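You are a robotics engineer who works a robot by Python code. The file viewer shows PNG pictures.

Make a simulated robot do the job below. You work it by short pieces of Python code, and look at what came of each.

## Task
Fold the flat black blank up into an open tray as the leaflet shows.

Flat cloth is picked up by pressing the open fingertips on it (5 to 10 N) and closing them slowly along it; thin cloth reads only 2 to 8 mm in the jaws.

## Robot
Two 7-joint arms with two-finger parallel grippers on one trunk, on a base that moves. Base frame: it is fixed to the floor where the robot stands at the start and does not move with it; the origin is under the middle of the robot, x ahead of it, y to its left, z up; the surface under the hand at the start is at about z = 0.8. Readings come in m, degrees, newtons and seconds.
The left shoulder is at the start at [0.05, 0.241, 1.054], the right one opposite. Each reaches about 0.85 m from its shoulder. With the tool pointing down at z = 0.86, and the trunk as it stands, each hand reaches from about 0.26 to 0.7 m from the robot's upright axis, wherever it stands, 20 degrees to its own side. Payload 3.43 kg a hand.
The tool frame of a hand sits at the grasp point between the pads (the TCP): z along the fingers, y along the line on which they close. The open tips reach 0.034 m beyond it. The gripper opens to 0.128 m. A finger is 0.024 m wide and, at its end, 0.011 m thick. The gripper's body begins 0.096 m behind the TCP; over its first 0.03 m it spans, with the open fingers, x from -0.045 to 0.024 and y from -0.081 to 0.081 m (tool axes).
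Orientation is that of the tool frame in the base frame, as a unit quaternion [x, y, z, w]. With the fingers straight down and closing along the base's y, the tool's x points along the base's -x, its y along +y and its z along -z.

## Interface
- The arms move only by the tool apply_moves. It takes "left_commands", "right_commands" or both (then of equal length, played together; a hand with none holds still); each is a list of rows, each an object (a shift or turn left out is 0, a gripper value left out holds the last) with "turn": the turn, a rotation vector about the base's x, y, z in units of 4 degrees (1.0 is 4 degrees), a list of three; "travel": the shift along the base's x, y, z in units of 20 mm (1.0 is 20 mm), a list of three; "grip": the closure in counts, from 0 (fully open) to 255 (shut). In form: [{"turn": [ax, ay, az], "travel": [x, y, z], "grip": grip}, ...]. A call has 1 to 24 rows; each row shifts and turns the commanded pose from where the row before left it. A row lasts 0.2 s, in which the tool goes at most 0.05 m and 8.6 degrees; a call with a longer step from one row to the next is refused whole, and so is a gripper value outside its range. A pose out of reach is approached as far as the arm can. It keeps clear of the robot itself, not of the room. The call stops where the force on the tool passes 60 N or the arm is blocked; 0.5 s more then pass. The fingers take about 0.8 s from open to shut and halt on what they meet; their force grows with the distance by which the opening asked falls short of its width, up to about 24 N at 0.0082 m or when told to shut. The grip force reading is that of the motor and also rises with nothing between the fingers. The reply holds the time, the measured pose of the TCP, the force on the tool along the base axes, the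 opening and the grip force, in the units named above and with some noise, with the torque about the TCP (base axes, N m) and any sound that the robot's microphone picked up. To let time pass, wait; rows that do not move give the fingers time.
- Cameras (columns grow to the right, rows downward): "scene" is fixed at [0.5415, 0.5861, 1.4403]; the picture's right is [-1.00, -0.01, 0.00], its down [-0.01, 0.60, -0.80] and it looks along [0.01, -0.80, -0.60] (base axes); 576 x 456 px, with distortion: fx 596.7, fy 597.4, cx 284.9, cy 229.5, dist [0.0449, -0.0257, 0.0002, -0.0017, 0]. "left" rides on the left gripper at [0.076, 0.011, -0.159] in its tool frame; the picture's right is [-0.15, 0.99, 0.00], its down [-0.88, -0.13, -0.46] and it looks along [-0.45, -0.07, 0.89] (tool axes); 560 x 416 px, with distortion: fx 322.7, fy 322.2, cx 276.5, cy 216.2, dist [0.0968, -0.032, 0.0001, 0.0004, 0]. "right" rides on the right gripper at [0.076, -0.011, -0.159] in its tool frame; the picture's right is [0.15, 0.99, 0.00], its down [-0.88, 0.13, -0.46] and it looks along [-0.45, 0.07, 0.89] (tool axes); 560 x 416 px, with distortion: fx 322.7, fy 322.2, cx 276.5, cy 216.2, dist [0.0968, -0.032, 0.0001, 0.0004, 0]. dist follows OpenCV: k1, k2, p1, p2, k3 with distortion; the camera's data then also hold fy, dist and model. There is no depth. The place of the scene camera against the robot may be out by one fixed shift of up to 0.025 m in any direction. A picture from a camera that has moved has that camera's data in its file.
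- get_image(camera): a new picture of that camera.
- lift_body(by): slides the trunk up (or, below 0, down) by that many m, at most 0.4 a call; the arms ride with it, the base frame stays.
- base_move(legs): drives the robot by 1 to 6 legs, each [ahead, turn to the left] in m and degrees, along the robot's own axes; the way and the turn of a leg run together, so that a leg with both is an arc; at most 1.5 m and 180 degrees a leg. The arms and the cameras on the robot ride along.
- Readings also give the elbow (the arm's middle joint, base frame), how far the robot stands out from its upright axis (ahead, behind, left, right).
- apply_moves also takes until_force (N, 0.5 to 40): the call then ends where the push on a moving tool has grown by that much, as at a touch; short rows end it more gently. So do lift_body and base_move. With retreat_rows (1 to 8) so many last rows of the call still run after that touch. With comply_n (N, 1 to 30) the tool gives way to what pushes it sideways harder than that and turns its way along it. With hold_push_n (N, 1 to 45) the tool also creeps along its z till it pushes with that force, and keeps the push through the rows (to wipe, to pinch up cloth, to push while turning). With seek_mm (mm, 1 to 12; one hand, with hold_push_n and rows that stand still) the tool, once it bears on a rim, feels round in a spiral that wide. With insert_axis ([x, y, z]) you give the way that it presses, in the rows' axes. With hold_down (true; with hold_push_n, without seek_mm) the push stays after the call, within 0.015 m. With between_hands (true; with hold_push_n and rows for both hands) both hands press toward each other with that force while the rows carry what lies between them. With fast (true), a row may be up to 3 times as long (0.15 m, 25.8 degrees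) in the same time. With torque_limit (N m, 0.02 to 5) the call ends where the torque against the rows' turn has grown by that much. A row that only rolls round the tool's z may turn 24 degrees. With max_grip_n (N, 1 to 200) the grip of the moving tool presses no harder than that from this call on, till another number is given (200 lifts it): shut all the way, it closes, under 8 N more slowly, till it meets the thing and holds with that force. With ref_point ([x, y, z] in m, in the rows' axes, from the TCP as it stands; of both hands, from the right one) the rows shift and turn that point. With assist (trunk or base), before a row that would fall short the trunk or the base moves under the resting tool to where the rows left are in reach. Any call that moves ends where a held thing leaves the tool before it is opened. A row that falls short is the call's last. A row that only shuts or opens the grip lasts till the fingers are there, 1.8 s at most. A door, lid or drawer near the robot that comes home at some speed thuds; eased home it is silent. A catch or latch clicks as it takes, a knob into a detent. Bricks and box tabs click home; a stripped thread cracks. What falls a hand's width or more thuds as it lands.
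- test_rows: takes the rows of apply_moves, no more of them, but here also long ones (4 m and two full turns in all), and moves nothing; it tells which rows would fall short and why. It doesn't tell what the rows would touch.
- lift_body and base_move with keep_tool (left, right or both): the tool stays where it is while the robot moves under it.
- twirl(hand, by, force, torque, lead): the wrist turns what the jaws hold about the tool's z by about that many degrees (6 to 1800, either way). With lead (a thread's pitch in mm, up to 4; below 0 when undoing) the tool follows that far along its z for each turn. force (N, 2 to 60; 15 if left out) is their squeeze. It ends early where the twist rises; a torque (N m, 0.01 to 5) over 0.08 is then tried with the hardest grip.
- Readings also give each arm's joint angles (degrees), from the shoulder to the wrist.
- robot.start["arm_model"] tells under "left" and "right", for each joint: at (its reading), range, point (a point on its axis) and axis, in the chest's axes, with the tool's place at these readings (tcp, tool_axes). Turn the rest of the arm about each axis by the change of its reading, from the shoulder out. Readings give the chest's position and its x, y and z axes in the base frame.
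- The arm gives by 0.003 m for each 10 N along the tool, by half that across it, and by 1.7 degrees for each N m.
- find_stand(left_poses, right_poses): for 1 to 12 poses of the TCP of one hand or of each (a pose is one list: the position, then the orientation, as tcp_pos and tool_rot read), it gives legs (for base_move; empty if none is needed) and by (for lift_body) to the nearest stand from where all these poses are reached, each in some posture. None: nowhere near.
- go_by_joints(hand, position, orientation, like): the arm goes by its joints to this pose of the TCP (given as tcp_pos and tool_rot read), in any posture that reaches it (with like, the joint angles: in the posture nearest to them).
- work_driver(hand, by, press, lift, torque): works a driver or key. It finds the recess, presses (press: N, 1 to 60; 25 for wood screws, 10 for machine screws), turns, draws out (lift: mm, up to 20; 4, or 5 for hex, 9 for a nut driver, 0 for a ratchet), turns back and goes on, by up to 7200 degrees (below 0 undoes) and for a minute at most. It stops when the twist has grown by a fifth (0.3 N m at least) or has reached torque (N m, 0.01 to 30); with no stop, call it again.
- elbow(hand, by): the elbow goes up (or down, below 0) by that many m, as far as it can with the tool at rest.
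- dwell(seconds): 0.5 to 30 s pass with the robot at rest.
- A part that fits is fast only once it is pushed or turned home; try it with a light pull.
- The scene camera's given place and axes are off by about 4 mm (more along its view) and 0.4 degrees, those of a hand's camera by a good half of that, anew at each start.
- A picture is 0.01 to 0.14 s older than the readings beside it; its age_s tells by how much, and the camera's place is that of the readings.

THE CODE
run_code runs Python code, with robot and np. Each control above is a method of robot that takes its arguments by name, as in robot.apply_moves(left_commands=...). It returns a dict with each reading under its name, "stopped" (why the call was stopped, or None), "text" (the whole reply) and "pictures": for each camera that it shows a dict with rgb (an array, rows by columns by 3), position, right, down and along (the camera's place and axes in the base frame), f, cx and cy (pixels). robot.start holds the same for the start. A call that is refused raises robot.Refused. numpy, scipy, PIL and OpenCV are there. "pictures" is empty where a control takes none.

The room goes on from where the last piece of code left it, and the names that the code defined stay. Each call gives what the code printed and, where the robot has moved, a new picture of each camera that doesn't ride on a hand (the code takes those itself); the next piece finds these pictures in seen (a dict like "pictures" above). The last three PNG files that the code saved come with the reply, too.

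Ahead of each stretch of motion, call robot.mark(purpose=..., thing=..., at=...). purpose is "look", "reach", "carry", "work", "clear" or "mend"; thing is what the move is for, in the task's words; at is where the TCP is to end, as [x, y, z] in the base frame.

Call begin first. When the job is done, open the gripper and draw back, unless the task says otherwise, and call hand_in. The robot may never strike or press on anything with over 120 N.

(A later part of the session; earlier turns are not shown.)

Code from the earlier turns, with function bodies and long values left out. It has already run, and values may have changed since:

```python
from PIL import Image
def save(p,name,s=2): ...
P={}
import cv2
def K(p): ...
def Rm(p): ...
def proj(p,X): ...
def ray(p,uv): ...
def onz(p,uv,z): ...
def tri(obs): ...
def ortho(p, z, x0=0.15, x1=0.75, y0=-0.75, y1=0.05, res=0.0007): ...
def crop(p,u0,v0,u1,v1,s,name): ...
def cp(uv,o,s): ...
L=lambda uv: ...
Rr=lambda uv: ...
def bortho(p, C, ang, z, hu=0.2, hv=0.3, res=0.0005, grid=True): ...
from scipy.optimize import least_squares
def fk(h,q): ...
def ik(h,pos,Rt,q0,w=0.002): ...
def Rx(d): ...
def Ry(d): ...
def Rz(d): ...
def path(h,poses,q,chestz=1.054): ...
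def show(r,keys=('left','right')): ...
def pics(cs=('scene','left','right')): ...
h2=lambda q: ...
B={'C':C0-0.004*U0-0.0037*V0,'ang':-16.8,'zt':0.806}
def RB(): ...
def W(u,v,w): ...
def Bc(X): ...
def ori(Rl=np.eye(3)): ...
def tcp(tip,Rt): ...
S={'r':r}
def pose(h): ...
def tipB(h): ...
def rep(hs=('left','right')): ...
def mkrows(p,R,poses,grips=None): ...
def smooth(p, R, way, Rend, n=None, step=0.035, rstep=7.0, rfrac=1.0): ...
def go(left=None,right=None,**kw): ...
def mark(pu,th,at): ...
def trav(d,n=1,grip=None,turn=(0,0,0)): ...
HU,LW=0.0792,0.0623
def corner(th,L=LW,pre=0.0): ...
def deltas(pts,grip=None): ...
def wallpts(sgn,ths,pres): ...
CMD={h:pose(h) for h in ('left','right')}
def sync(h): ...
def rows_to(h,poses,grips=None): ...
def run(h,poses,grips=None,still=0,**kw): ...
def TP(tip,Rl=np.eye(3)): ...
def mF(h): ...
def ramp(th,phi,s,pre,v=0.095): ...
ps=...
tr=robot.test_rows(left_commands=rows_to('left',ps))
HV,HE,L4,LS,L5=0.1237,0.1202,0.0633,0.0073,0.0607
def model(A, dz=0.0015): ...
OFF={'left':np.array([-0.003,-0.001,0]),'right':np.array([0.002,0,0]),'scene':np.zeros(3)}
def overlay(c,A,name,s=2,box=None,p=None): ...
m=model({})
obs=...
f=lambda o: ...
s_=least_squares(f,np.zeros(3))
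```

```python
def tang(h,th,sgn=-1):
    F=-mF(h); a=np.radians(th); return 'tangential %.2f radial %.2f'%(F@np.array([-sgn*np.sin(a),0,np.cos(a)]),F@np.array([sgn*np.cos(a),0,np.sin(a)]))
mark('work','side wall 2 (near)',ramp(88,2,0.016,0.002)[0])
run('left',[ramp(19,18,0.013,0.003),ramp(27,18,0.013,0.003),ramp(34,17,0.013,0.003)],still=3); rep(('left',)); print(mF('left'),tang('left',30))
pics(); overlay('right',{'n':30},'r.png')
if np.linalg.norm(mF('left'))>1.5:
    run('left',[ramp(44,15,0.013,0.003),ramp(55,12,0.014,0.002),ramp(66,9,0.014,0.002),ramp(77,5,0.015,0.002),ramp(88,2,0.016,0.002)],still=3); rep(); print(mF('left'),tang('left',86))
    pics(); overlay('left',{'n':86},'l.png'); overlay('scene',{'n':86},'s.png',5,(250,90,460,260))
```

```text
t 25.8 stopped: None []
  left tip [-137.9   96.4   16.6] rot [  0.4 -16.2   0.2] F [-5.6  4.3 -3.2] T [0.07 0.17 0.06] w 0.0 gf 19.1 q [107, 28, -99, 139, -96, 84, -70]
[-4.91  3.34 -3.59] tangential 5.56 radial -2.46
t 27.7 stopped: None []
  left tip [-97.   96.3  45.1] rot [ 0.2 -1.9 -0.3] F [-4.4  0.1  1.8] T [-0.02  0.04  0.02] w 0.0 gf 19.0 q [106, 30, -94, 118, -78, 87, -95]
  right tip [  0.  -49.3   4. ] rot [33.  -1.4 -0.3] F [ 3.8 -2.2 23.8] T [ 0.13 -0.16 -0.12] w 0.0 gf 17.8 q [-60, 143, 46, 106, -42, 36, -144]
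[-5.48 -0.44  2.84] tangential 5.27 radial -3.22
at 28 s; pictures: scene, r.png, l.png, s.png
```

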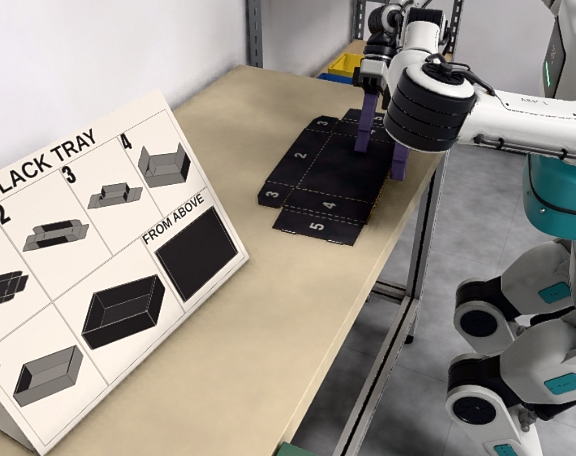

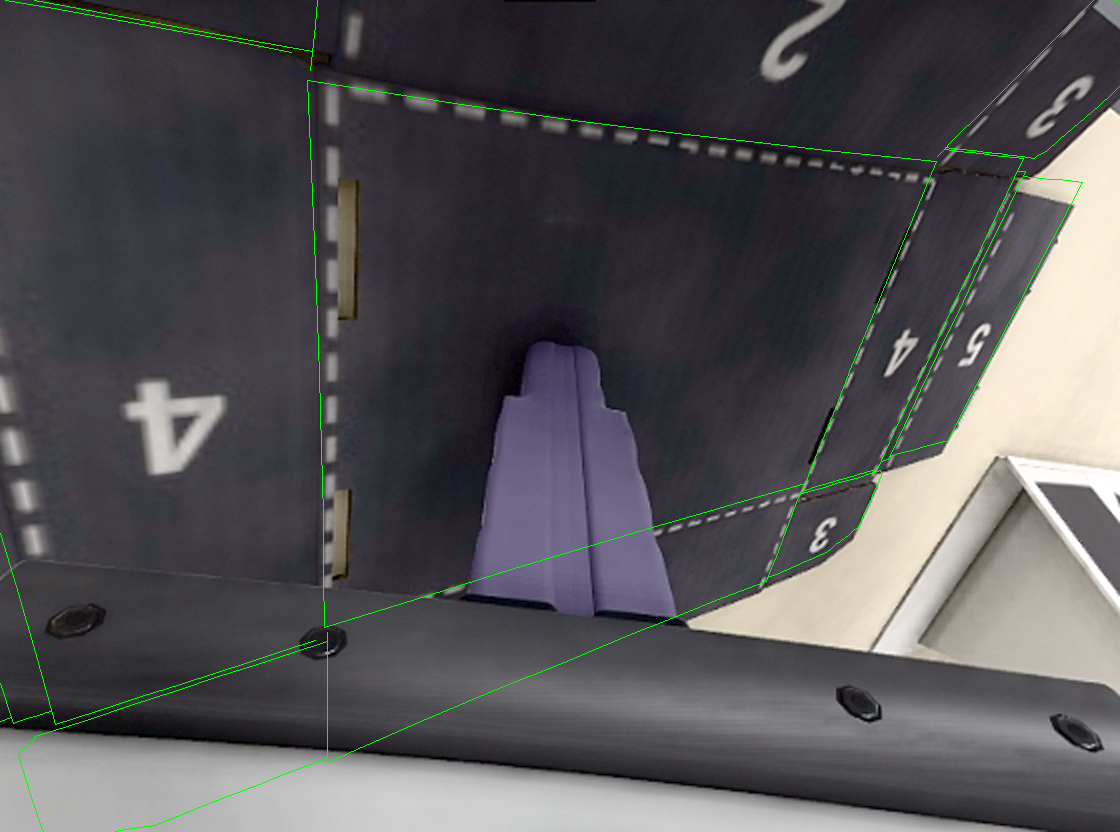

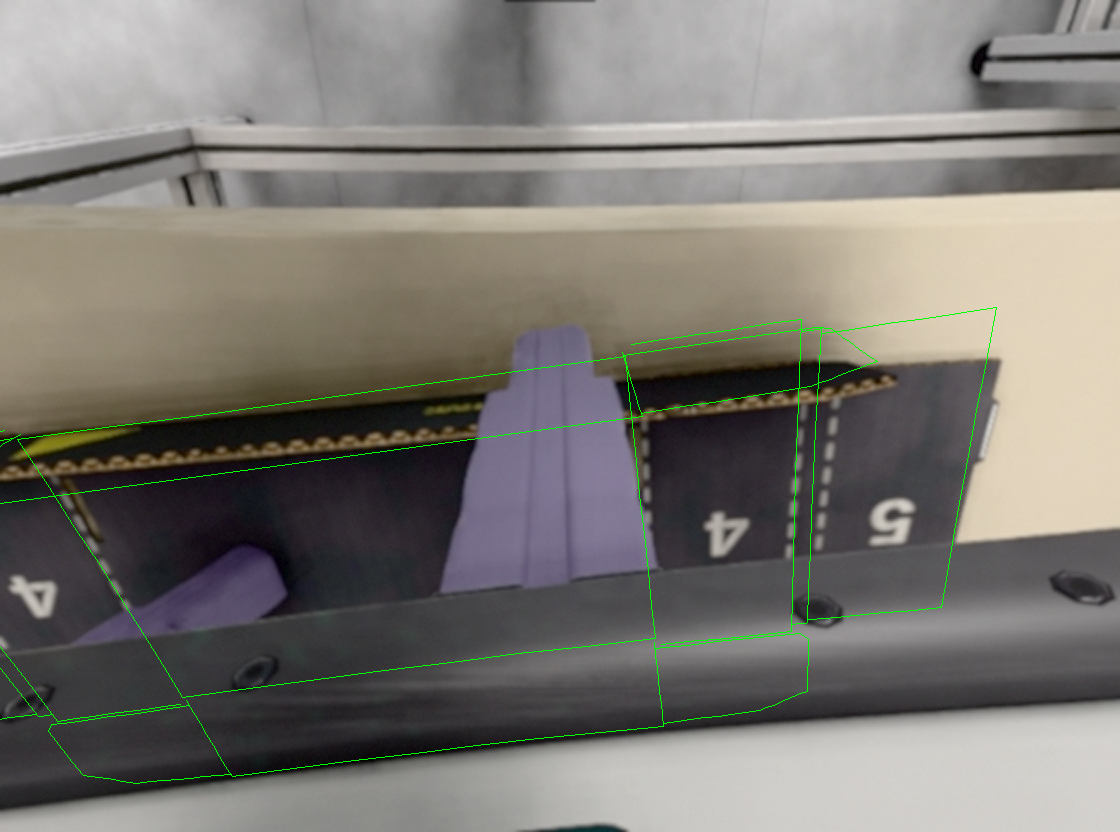

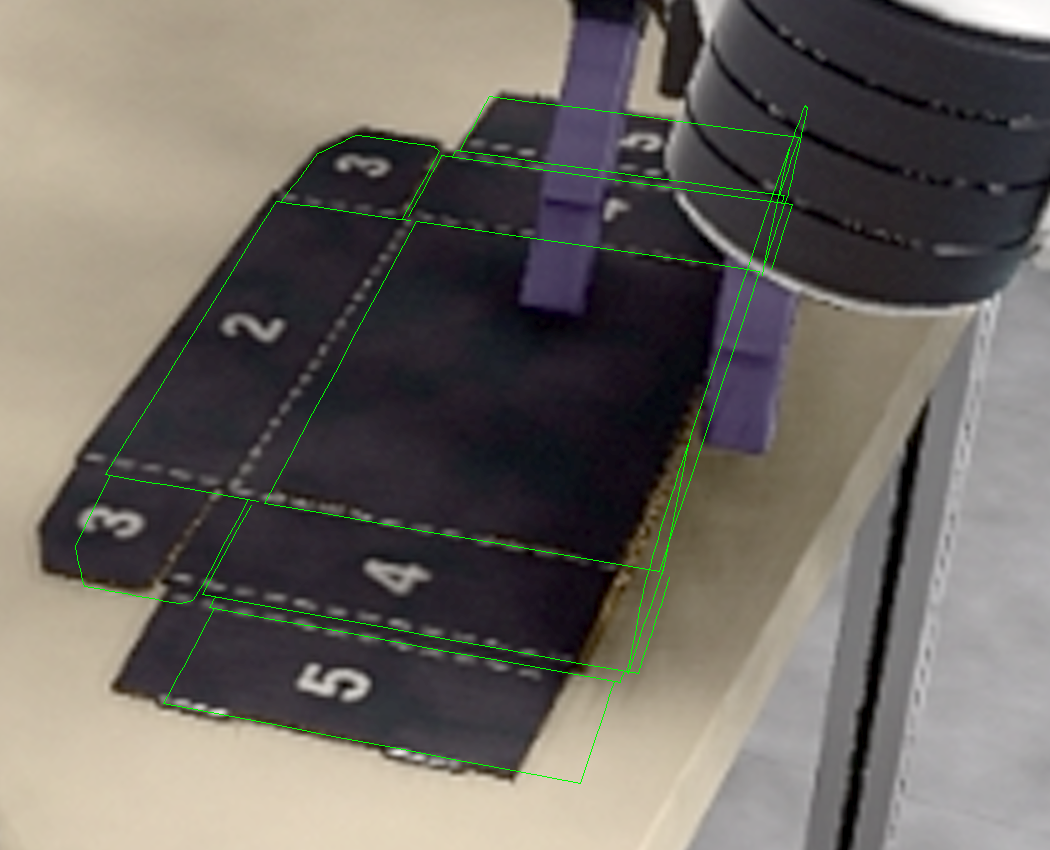

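```python
def fit(obs,A=None,free=(),pose_free=True,apply=True):
    # obs: (cam, part, index, pixel)
    A=dict(A or {}); C=B['C'].copy(); a0=B['ang']
    def f(x):
        if pose_free: B['C']=C+[x[0],x[1],0]; B['ang']=a0+x[2]*500
        for i,k in enumerate(free): A[k]=x[3+i]*1000
        m=model(A)
        return np.concatenate([proj(P[c],W(*(m[k][i]+OFF[c])))-uv for c,k,i,uv in obs]+[x[:3]*1e-3])
    s=least_squares(f,np.r_[0,0,0,[A.get(k,0)/1000 for k in free]],diff_step=None,x_scale=0.001); f(s.x)
    print('shift',(Rz(a0).T@(B['C']-C)*1000).round(1),'ang',round(B['ang'],2),{k:round(A[k],1) for k in free},'res',s.fun[:-3].round(1))
    if not apply: B['C']=C; B['ang']=a0
    return A
sc=lambda q:cp(q,(250,90),5)
A=fit([('scene','l5',1,sc((112,688))),('scene','l5',2,sc((515,779))),('scene','base',0,sc((238,490))),('scene','base',1,sc((410,213))),('scene','r5',1,sc((498,93))),('scene','f',1,sc((78,457))),('left','l5',2,h2((999,360))),('left','nl',3,h2((896,384))),('left','n',1,h2((652,416)))],{'n':75},free=('n',))
overlay('left',A,'l.png'); overlay('right',A,'r.png'); rep()
```

```text
shift [8.4 0.7 0. ] ang -19.63 {'n': np.float64(74.2)} res [-0.3 -0.3  0.3 -0.3 -1.3  0.4  0.7  0.7  0.3  0.3 -0.3  0.5 -0.5 -0.6
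 -3.4 -0.5  3.5  0. ]
t 27.7 stopped: None []
  left tip [-110.    90.2   45.1] rot [ 0.2 -1.9  2.5] F [-4.4 -0.1  1.8] T [-0.02  0.03  0.02] w 0.0 gf 19.0 q [106, 30, -94, 118, -78, 87, -95]
  right tip [ -5.9 -50.4   4. ] rot [33.  -0.5  2.4] F [ 3.9 -2.  23.8] T [ 0.14 -0.15 -0.12] w 0.0 gf 17.8 q [-60, 143, 46, 106, -42, 36, -144]
at 28 s; pictures: l.png, r.png
```

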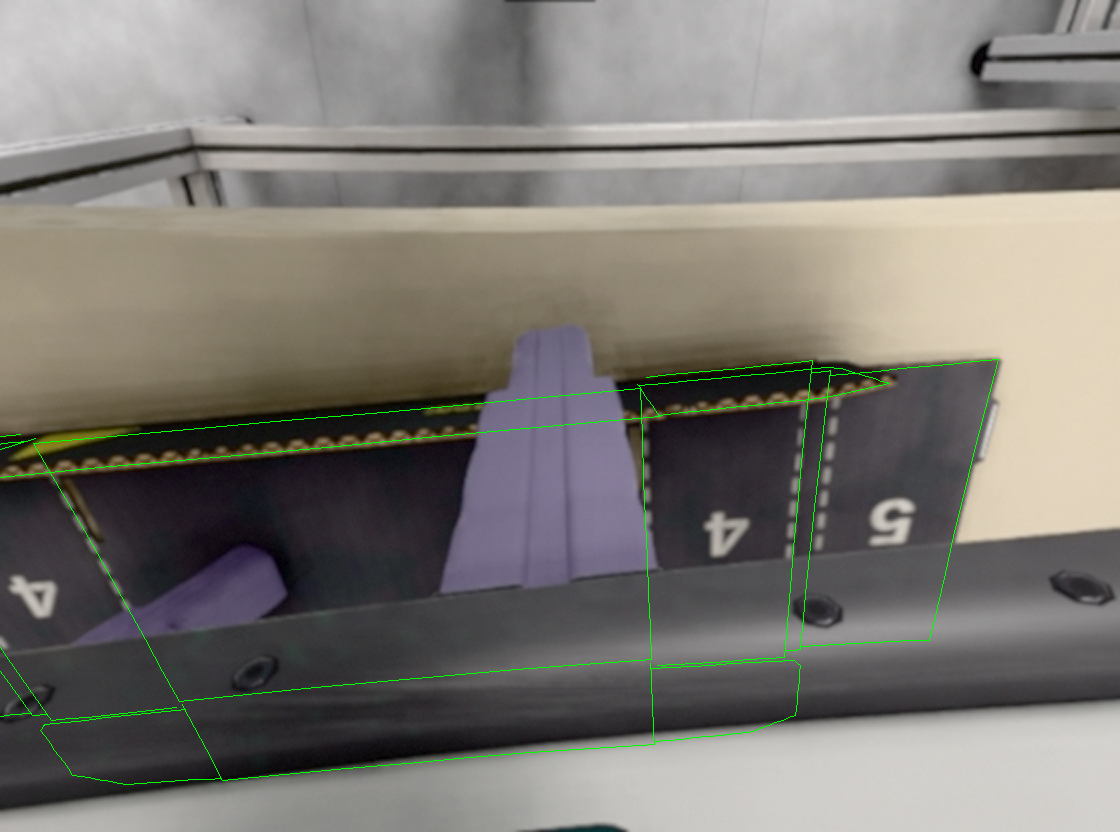

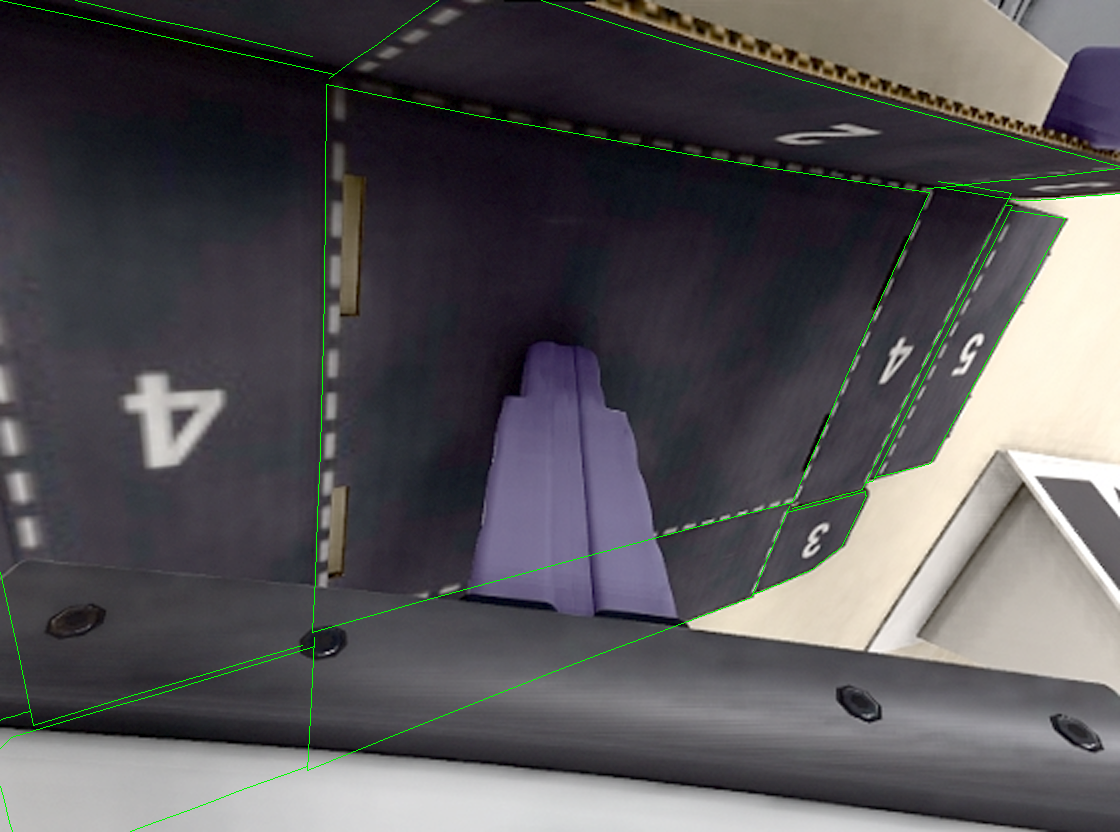

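```python
mark('work','side wall 2 (near)',TP((-0.0735,0.04,0.049))[0])
run('left',[TP((-0.106,0.076,0.047)),TP((-0.101,0.056,0.049)),TP((-0.093,0.043,0.05)),TP((-0.083,0.04,0.05)),TP((-0.0735,0.04,0.049))],still=3); rep(); print(mF('left'),tang('left',108))
pics(); overlay('right',{'n':108},'r1.png')
run('left',[TP((-0.085,0.04,0.051)),TP((-0.102,0.04,0.056))],still=2); rep(); print(mF('left'))
pics(); overlay('right',{'n':90},'r.png'); overlay('scene',{'n':90},'s.png',5,(250,90,460,260))
```

```text
t 29.4 stopped: None []
  left tip [-74.4  39.6  49.6] rot [0.1 0.1 0. ] F [-2.9 -0.8  0.7] T [ 0.01  0.13 -0.01] w 0.0 gf 18.9 q [104, 20, -94, 103, -76, 88, -101]
  right tip [ -5.9 -50.4   4. ] rot [32.9 -0.6  2.5] F [ 5.  -2.4 23.5] T [ 0.19 -0.11 -0.1 ] w 0.0 gf 18.2 q [-60, 143, 46, 106, -42, 36, -144]
[-3.57  0.07  1.48] tangential 3.85 radial -0.30
t 30.3 stopped: None []
  left tip [-100.3   39.7   55.8] rot [ 0.1 -0.1  0.1] F [-1.3  0.6 -1.5] T [0.01 0.08 0.01] w 0.0 gf 19.1 q [106, 21, -93, 109, -75, 88, -96]
  right tip [ -5.9 -50.4   3.9] rot [32.9 -0.6  2.4] F [ 4.1 -1.  23.4] T [ 0.15 -0.14 -0.09] w 0.0 gf 18.5 q [-60, 143, 46, 106, -42, 36, -144]
[-1.6   0.3  -0.64]
at 30 s; pictures: scene, r1.png, r.png, s.png
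```

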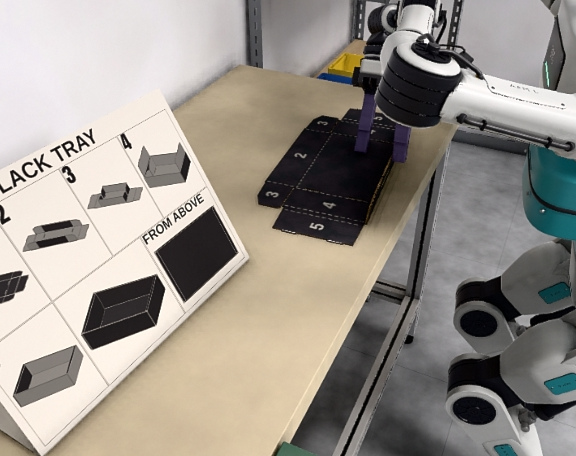

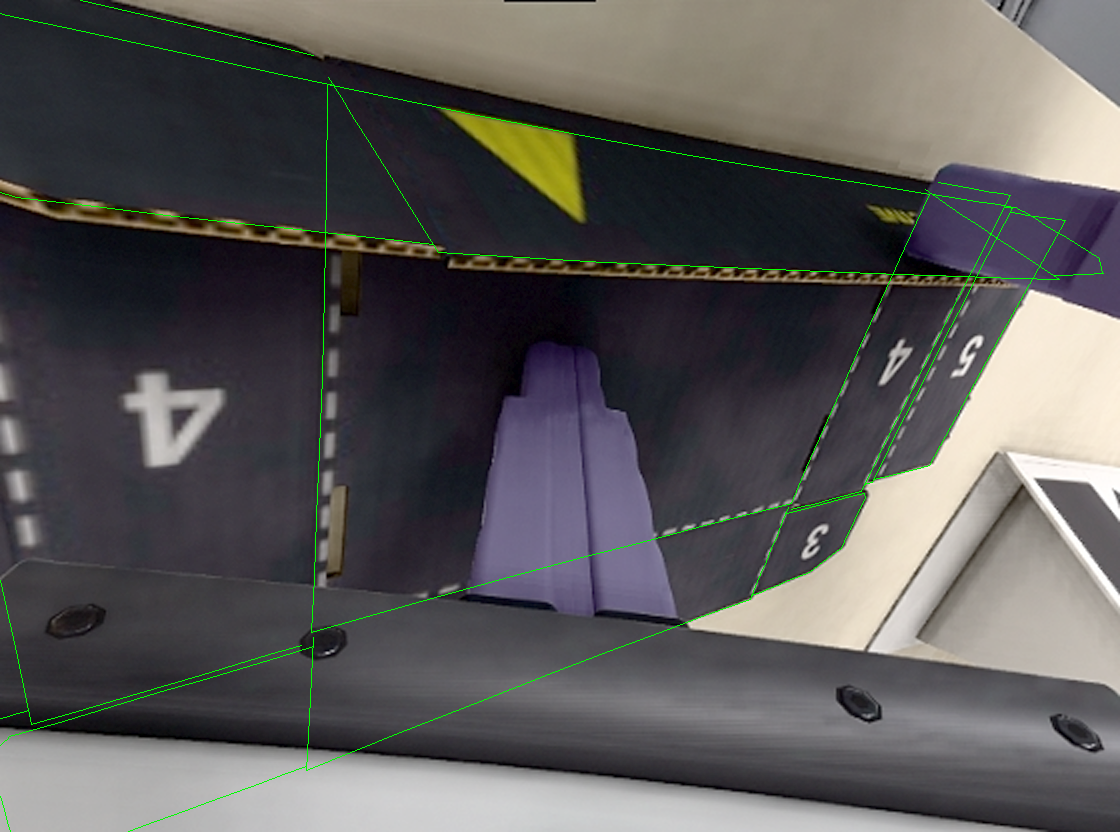

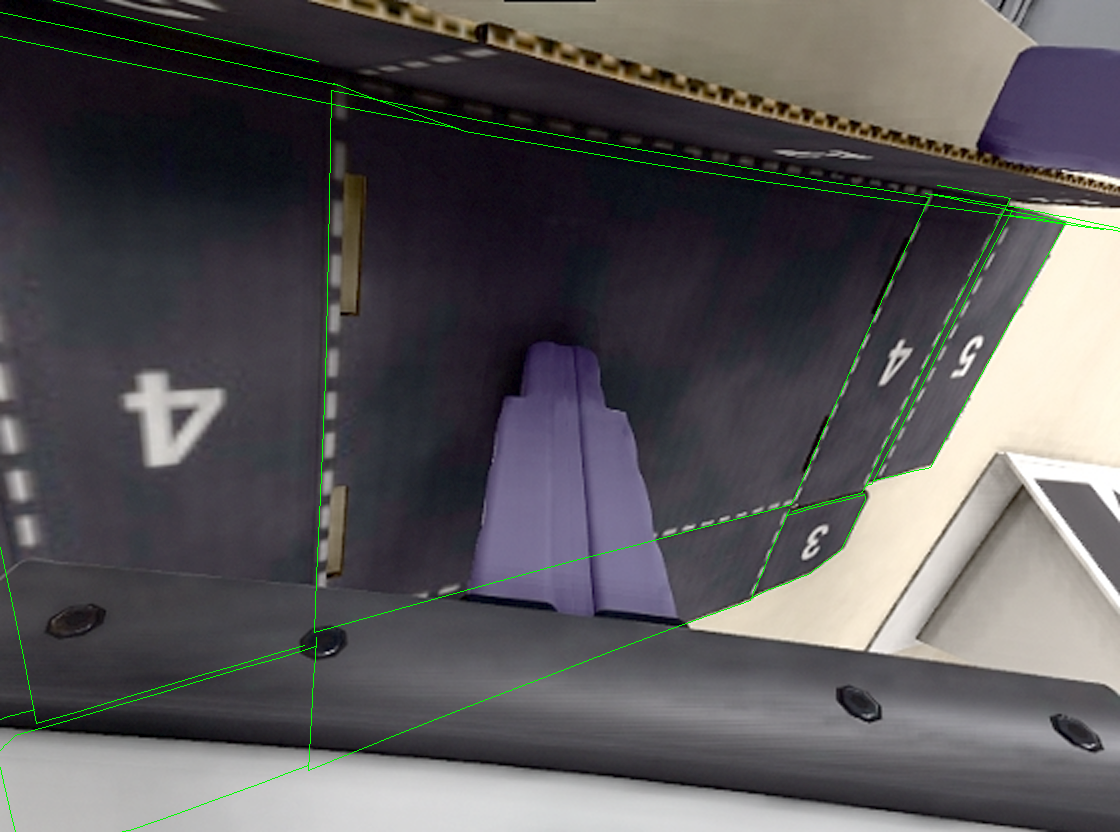

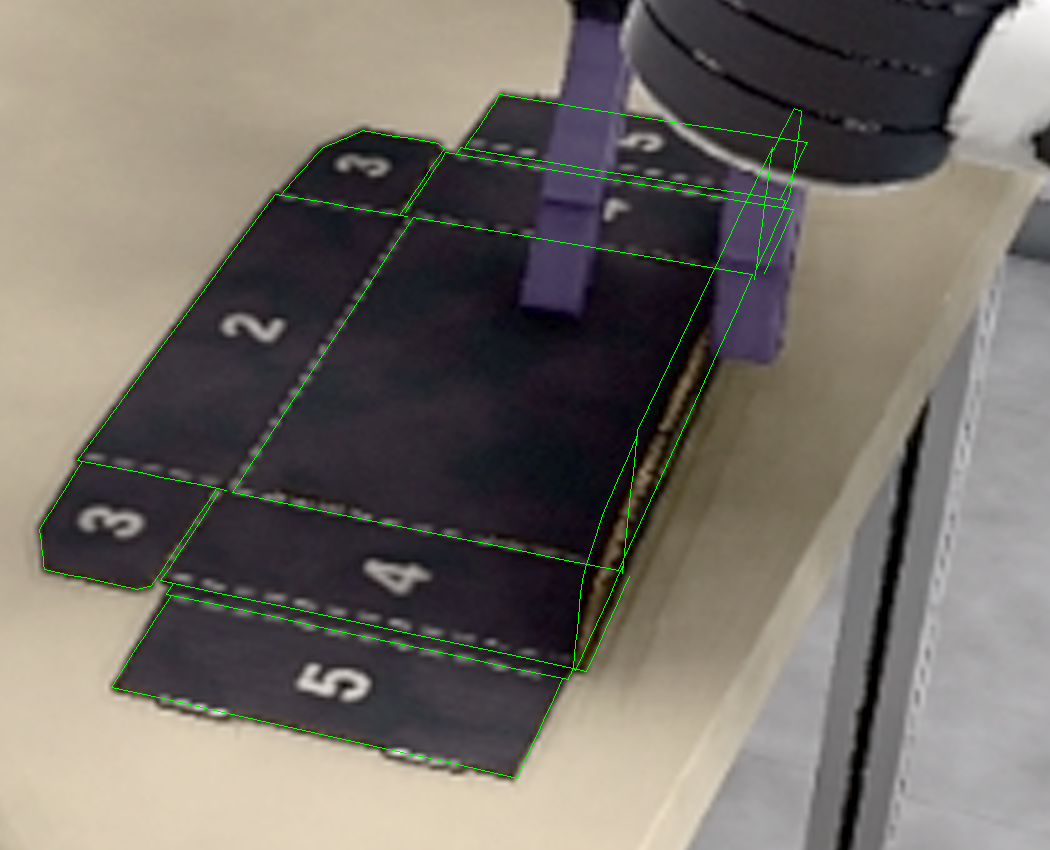

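```python
def over(sgn,th,v,r=0.05,Rl=np.eye(3)):
    a=np.radians(th); u=HU+r*np.cos(a)+0.0015*np.sin(a)+0.011; w=0.0015+r*np.sin(a)-0.0015*np.cos(a)
    return TP((sgn*u,v,w),Rl)
mark('work','side wall 2 (near)',over(-1,155,0.07)[0])
run('left',[over(-1,92,0.048,0.051),over(-1,107,0.056),over(-1,122,0.064),over(-1,136,0.068)],still=3); rep(); print(mF('left'),tang('left',135))
pics(); overlay('right',{'n':135},'r1.png')
if np.linalg.norm(mF('left'))<9:
    run('left',[over(-1,146,0.07),over(-1,156,0.07)],still=3); rep(); print(mF('left'),tang('left',155))
    pics(); overlay('right',{'n':155},'r.png'); overlay('scene',{'n':155},'s.png',5,(250,90,460,260))
```

```text
t 31.8 stopped: None []
  left tip [-55.9  68.   38.9] rot [0.1 0.1 0. ] F [-3.5 -0.2  3. ] T [-0.03  0.09  0.01] w 0.0 gf 19.4 q [103, 24, -94, 102, -78, 88, -106]
  right tip [ -6.  -50.5   3.9] rot [32.9 -0.6  2.7] F [ 4.1 -0.9 23.3] T [ 0.16 -0.1  -0.05] w 0.0 gf 18.4 q [-60, 143, 46, 106, -42, 36, -144]
[-3.2  -0.03  3.12] tangential 4.47 radial 0.06
t 33.0 stopped: None []
  left tip [-48.2  67.8  30.5] rot [-0.4  0.2 -0.3] F [-9.5 -3.2 14.2] T [-0.13  0.18 -0.04] w 0.0 gf 19.0 q [102, 24, -96, 101, -79, 87, -108]
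  right tip [ -6.  -50.3   3.9] rot [33.3 -0.7  2.5] F [ 3.8 -0.5 27. ] T [ 0.28 -0.12 -0.05] w 0.0 gf 18.9 q [-60, 143, 46, 106, -42, 36, -144]
[-11.66  -2.82  16.34] tangential 19.74 radial 3.66
at 34 s; pictures: scene, r1.png, r.png, s.png
```

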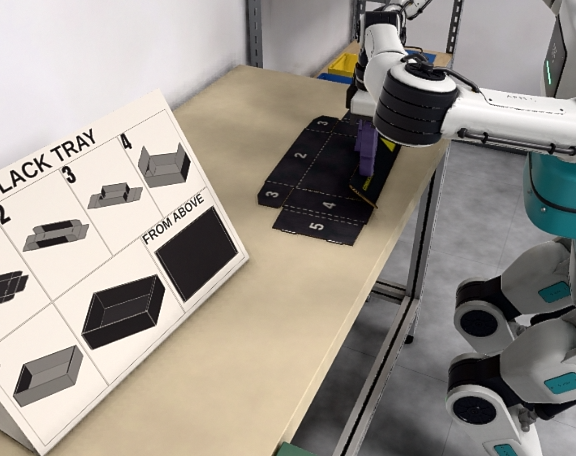

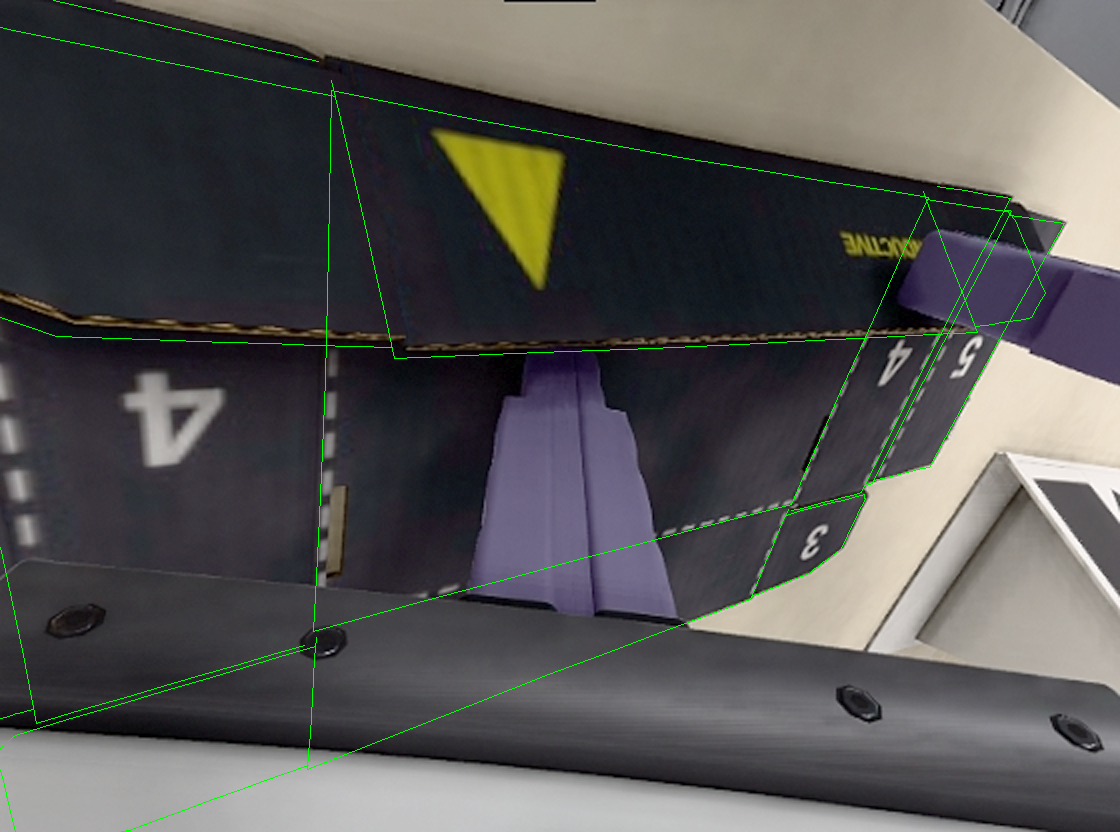

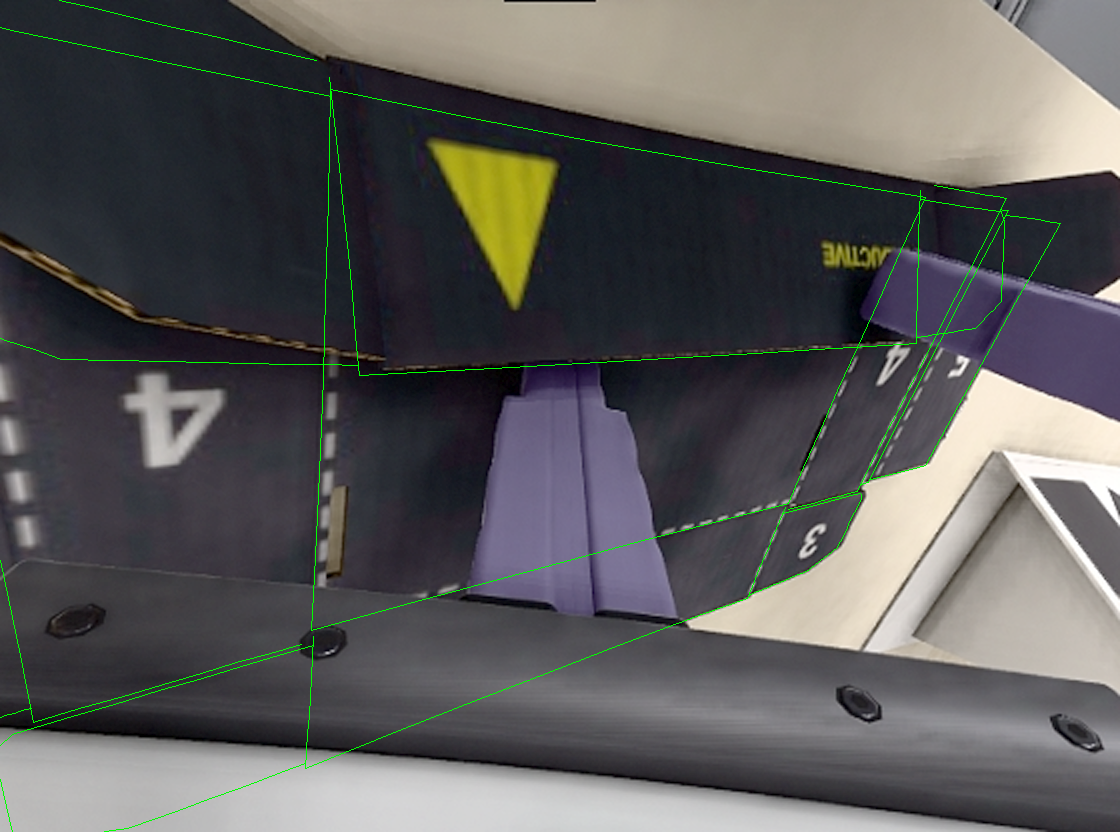

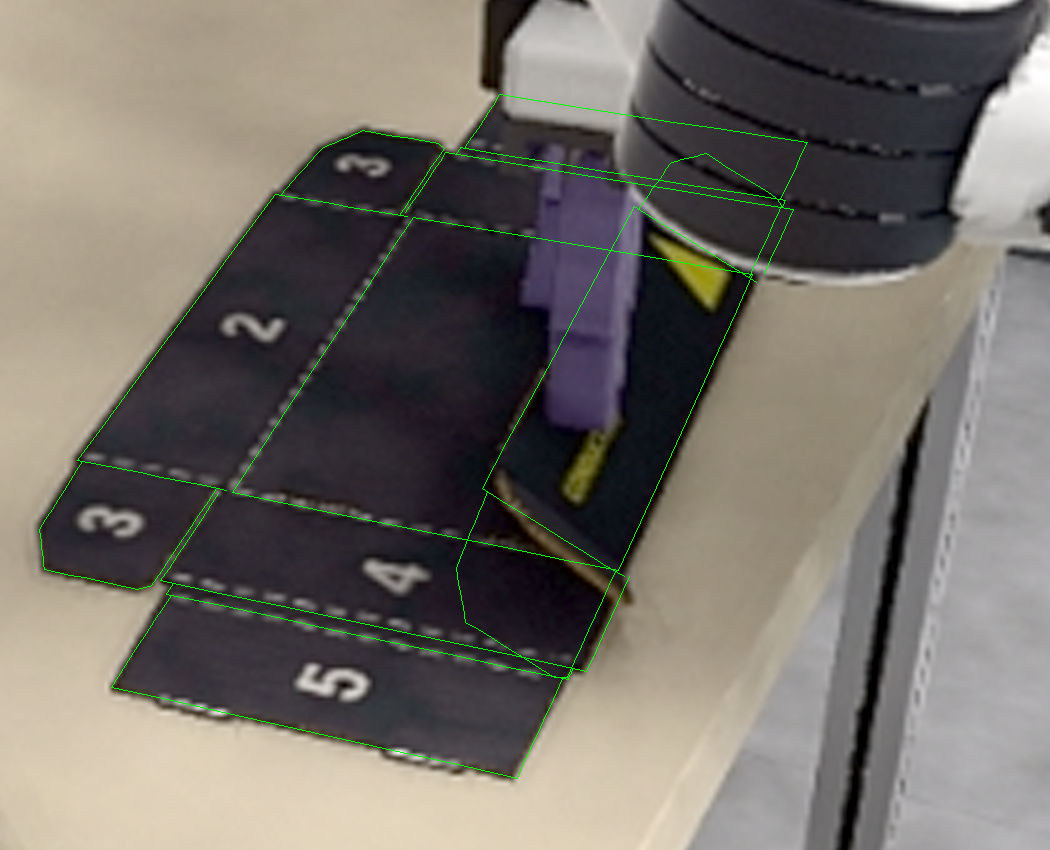

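```python
mark('clear','side wall 2 (near)',TP((-0.098,0.07,0.078))[0])
run('left',[over(-1,138,0.07),over(-1,118,0.07,0.052),over(-1,98,0.07,0.055),TP((-0.100,0.07,0.064)),TP((-0.098,0.07,0.078))],still=2); rep(); print(mF('left'))
pics(); overlay('right',{'n':80},'r.png'); overlay('left',{'n':80},'l.png'); overlay('scene',{'n':80},'s.png',5,(250,90,460,260))
```

```text
t 35.4 stopped: None []
  left tip [-98.8  70.4  78.4] rot [ 0.1 -0.1  0.2] F [ 0.8 -1.2  0. ] T [ 0.01  0.01 -0.01] w 0.0 gf 18.6 q [107, 26, -91, 110, -74, 91, -100]
  right tip [ -6.  -50.3   3.8] rot [33.1 -0.3  2.6] F [ 1.9 -2.2 26.6] T [ 0.23 -0.06 -0.02] w 0.0 gf 18.4 q [-60, 143, 46, 105, -42, 36, -144]
[-0.01  0.25  0.26]
at 35 s; pictures: scene, r.png, l.png, s.png
```

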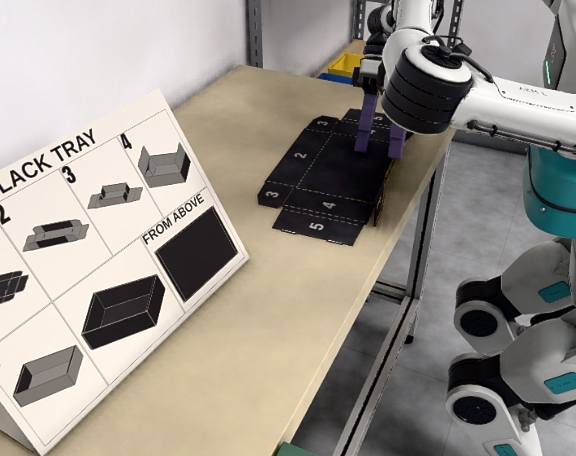

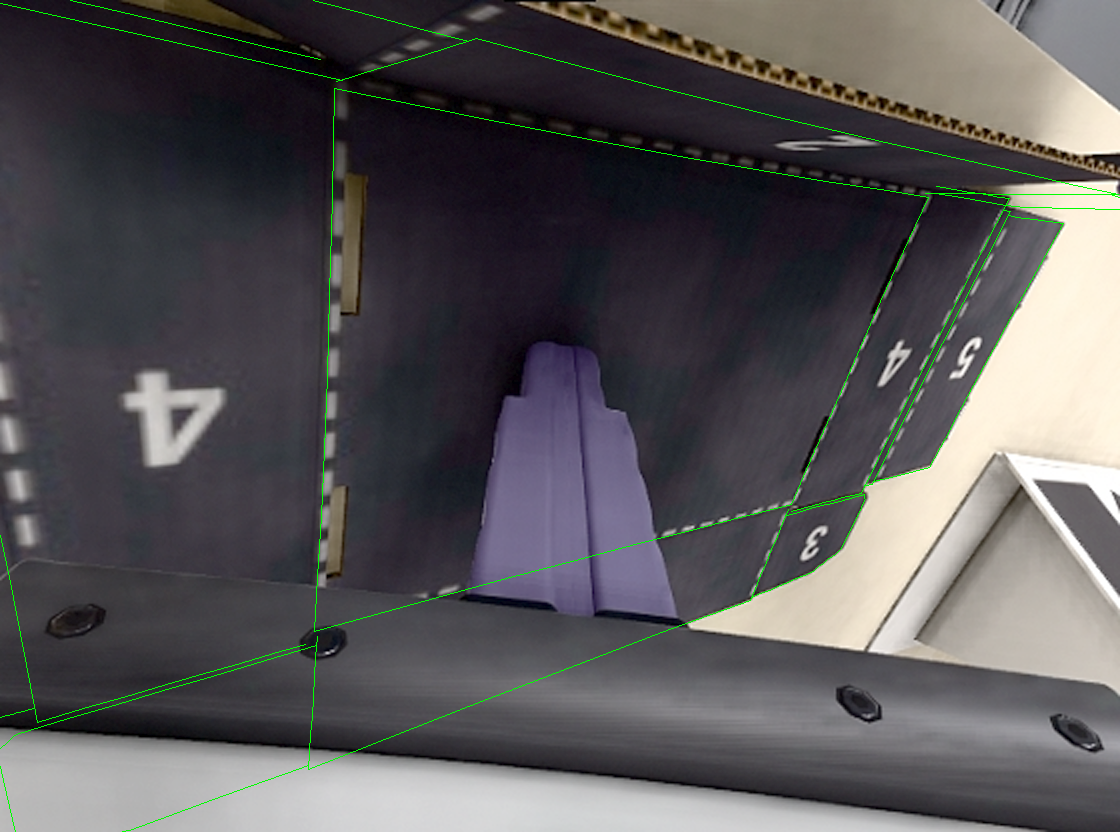

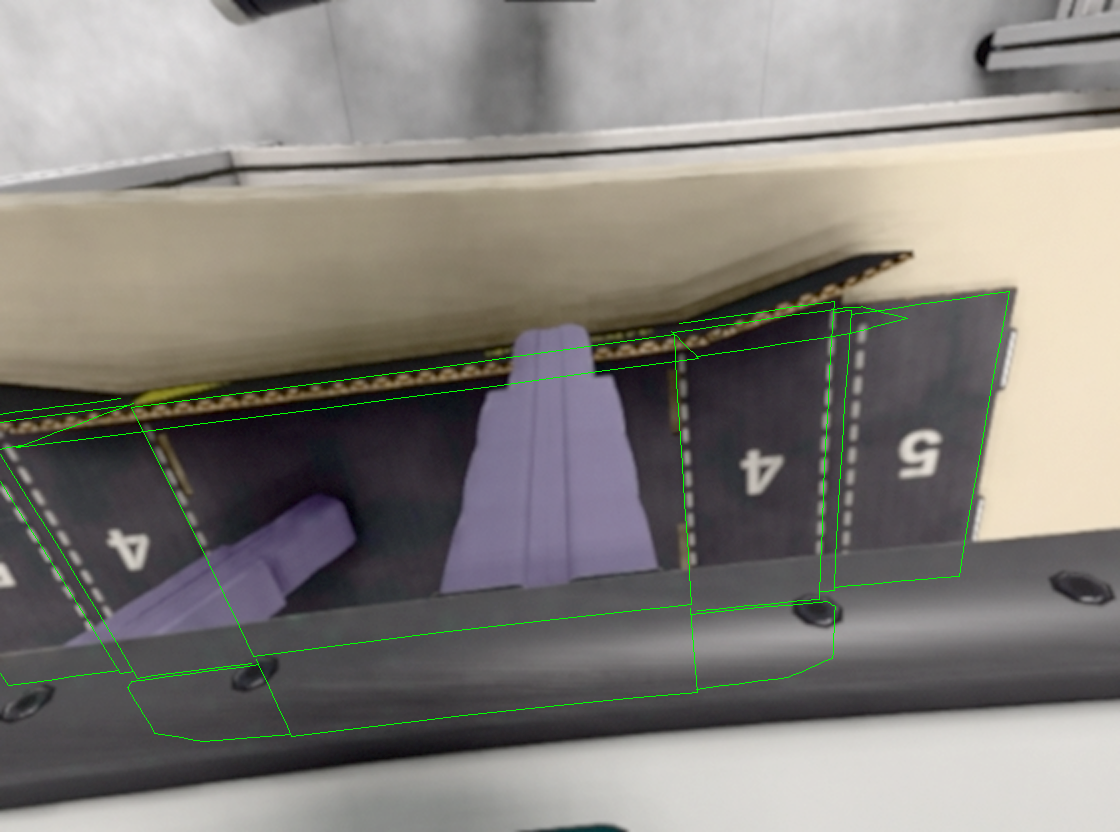

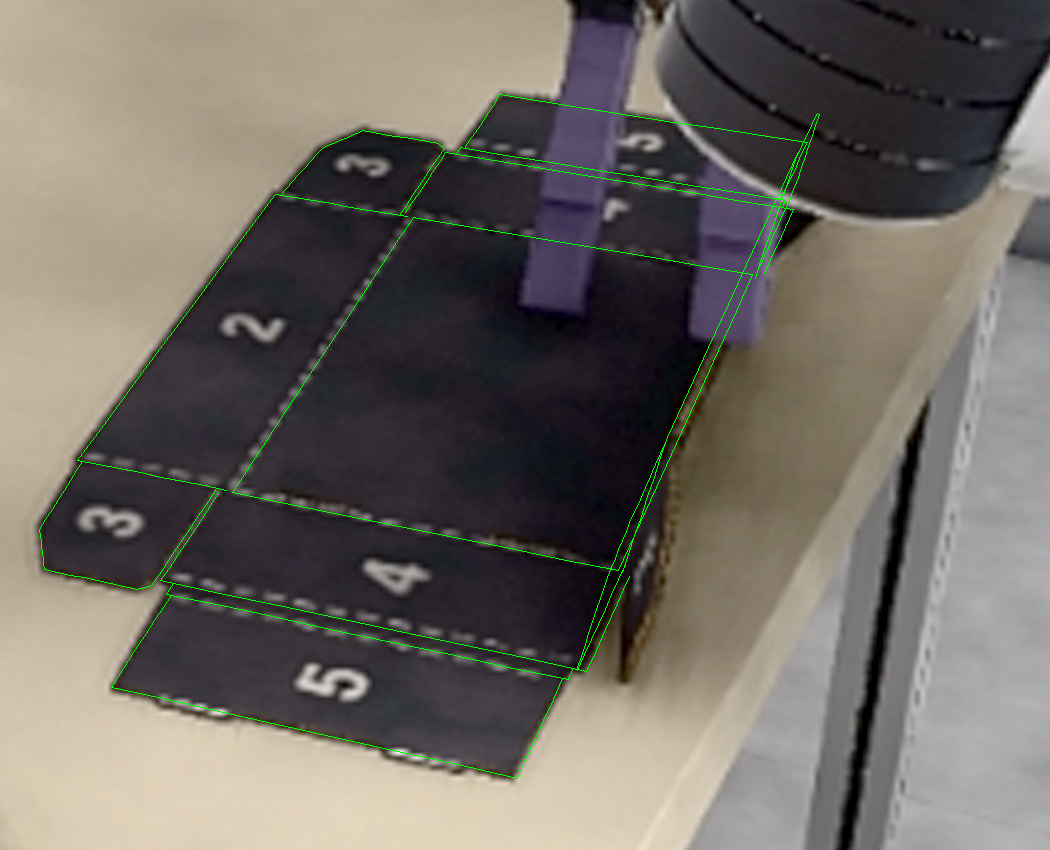

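```python
t=tipB('right'); print(t)
mark('carry','black blank',pose('right')[0]+RB()@np.array([-0.042,0,0]))
go(right=trav((-0.008,0,0))+trav((-0.027,0,0),3)+trav((-0.007,0,0))+trav((0.002,0,0)),hold_push_n=20,insert_axis=[0,0,-1],hold_down=True); rep()
mark('work','black blank',pose('right')[0])
go(right=trav((0,0,0),4),hold_push_n=38,insert_axis=[0,0,-1],hold_down=True); rep()
t2=tipB('right'); B['C']=B['C']+RB()@np.r_[(t2-t)[:2],0]
pics(); A={'n':76,'nl':-13,'nr':-13}; overlay('right',A,'r.png'); overlay('left',A,'l.png'); overlay('scene',A,'s.png',5,(250,90,460,260))
```

```text
[-0.00600609 -0.05031669  0.00381035]
t 36.9 stopped: None []
  left tip [-96.9  71.5  78.2] rot [0.1 0.  0.2] F [0.1 0.7 0.4] T [-0.01 -0.03 -0.04] w 0.0 gf 19.3 q [107, 26, -91, 110, -73, 91, -100]
  right tip [-44.4 -51.5   4.8] rot [32.8 -0.6  2.5] F [ 5.5 -2.8 18.5] T [ 0.06 -0.12 -0.14] w 0.0 gf 18.5 q [-55, 142, 42, 115, -45, 31, -138]
t 37.9 stopped: None []
  left tip [-98.3  70.8  78.2] rot [ 0.   0.  -0.1] F [ 0.4  1.1 -0.8] T [-0.    0.01  0.  ] w 0.0 gf 18.9 q [107, 26, -91, 110, -74, 91, -100]
  right tip [-45.7 -51.7   4.8] rot [33.2 -0.6  2.6] F [ 1.5 -7.1 40.4] T [ 0.21  0.06 -0.01] w 0.0 gf 18.3 q [-56, 142, 42, 115, -45, 31, -139]
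at 38 s; pictures: scene, r.png, l.png, s.png
```

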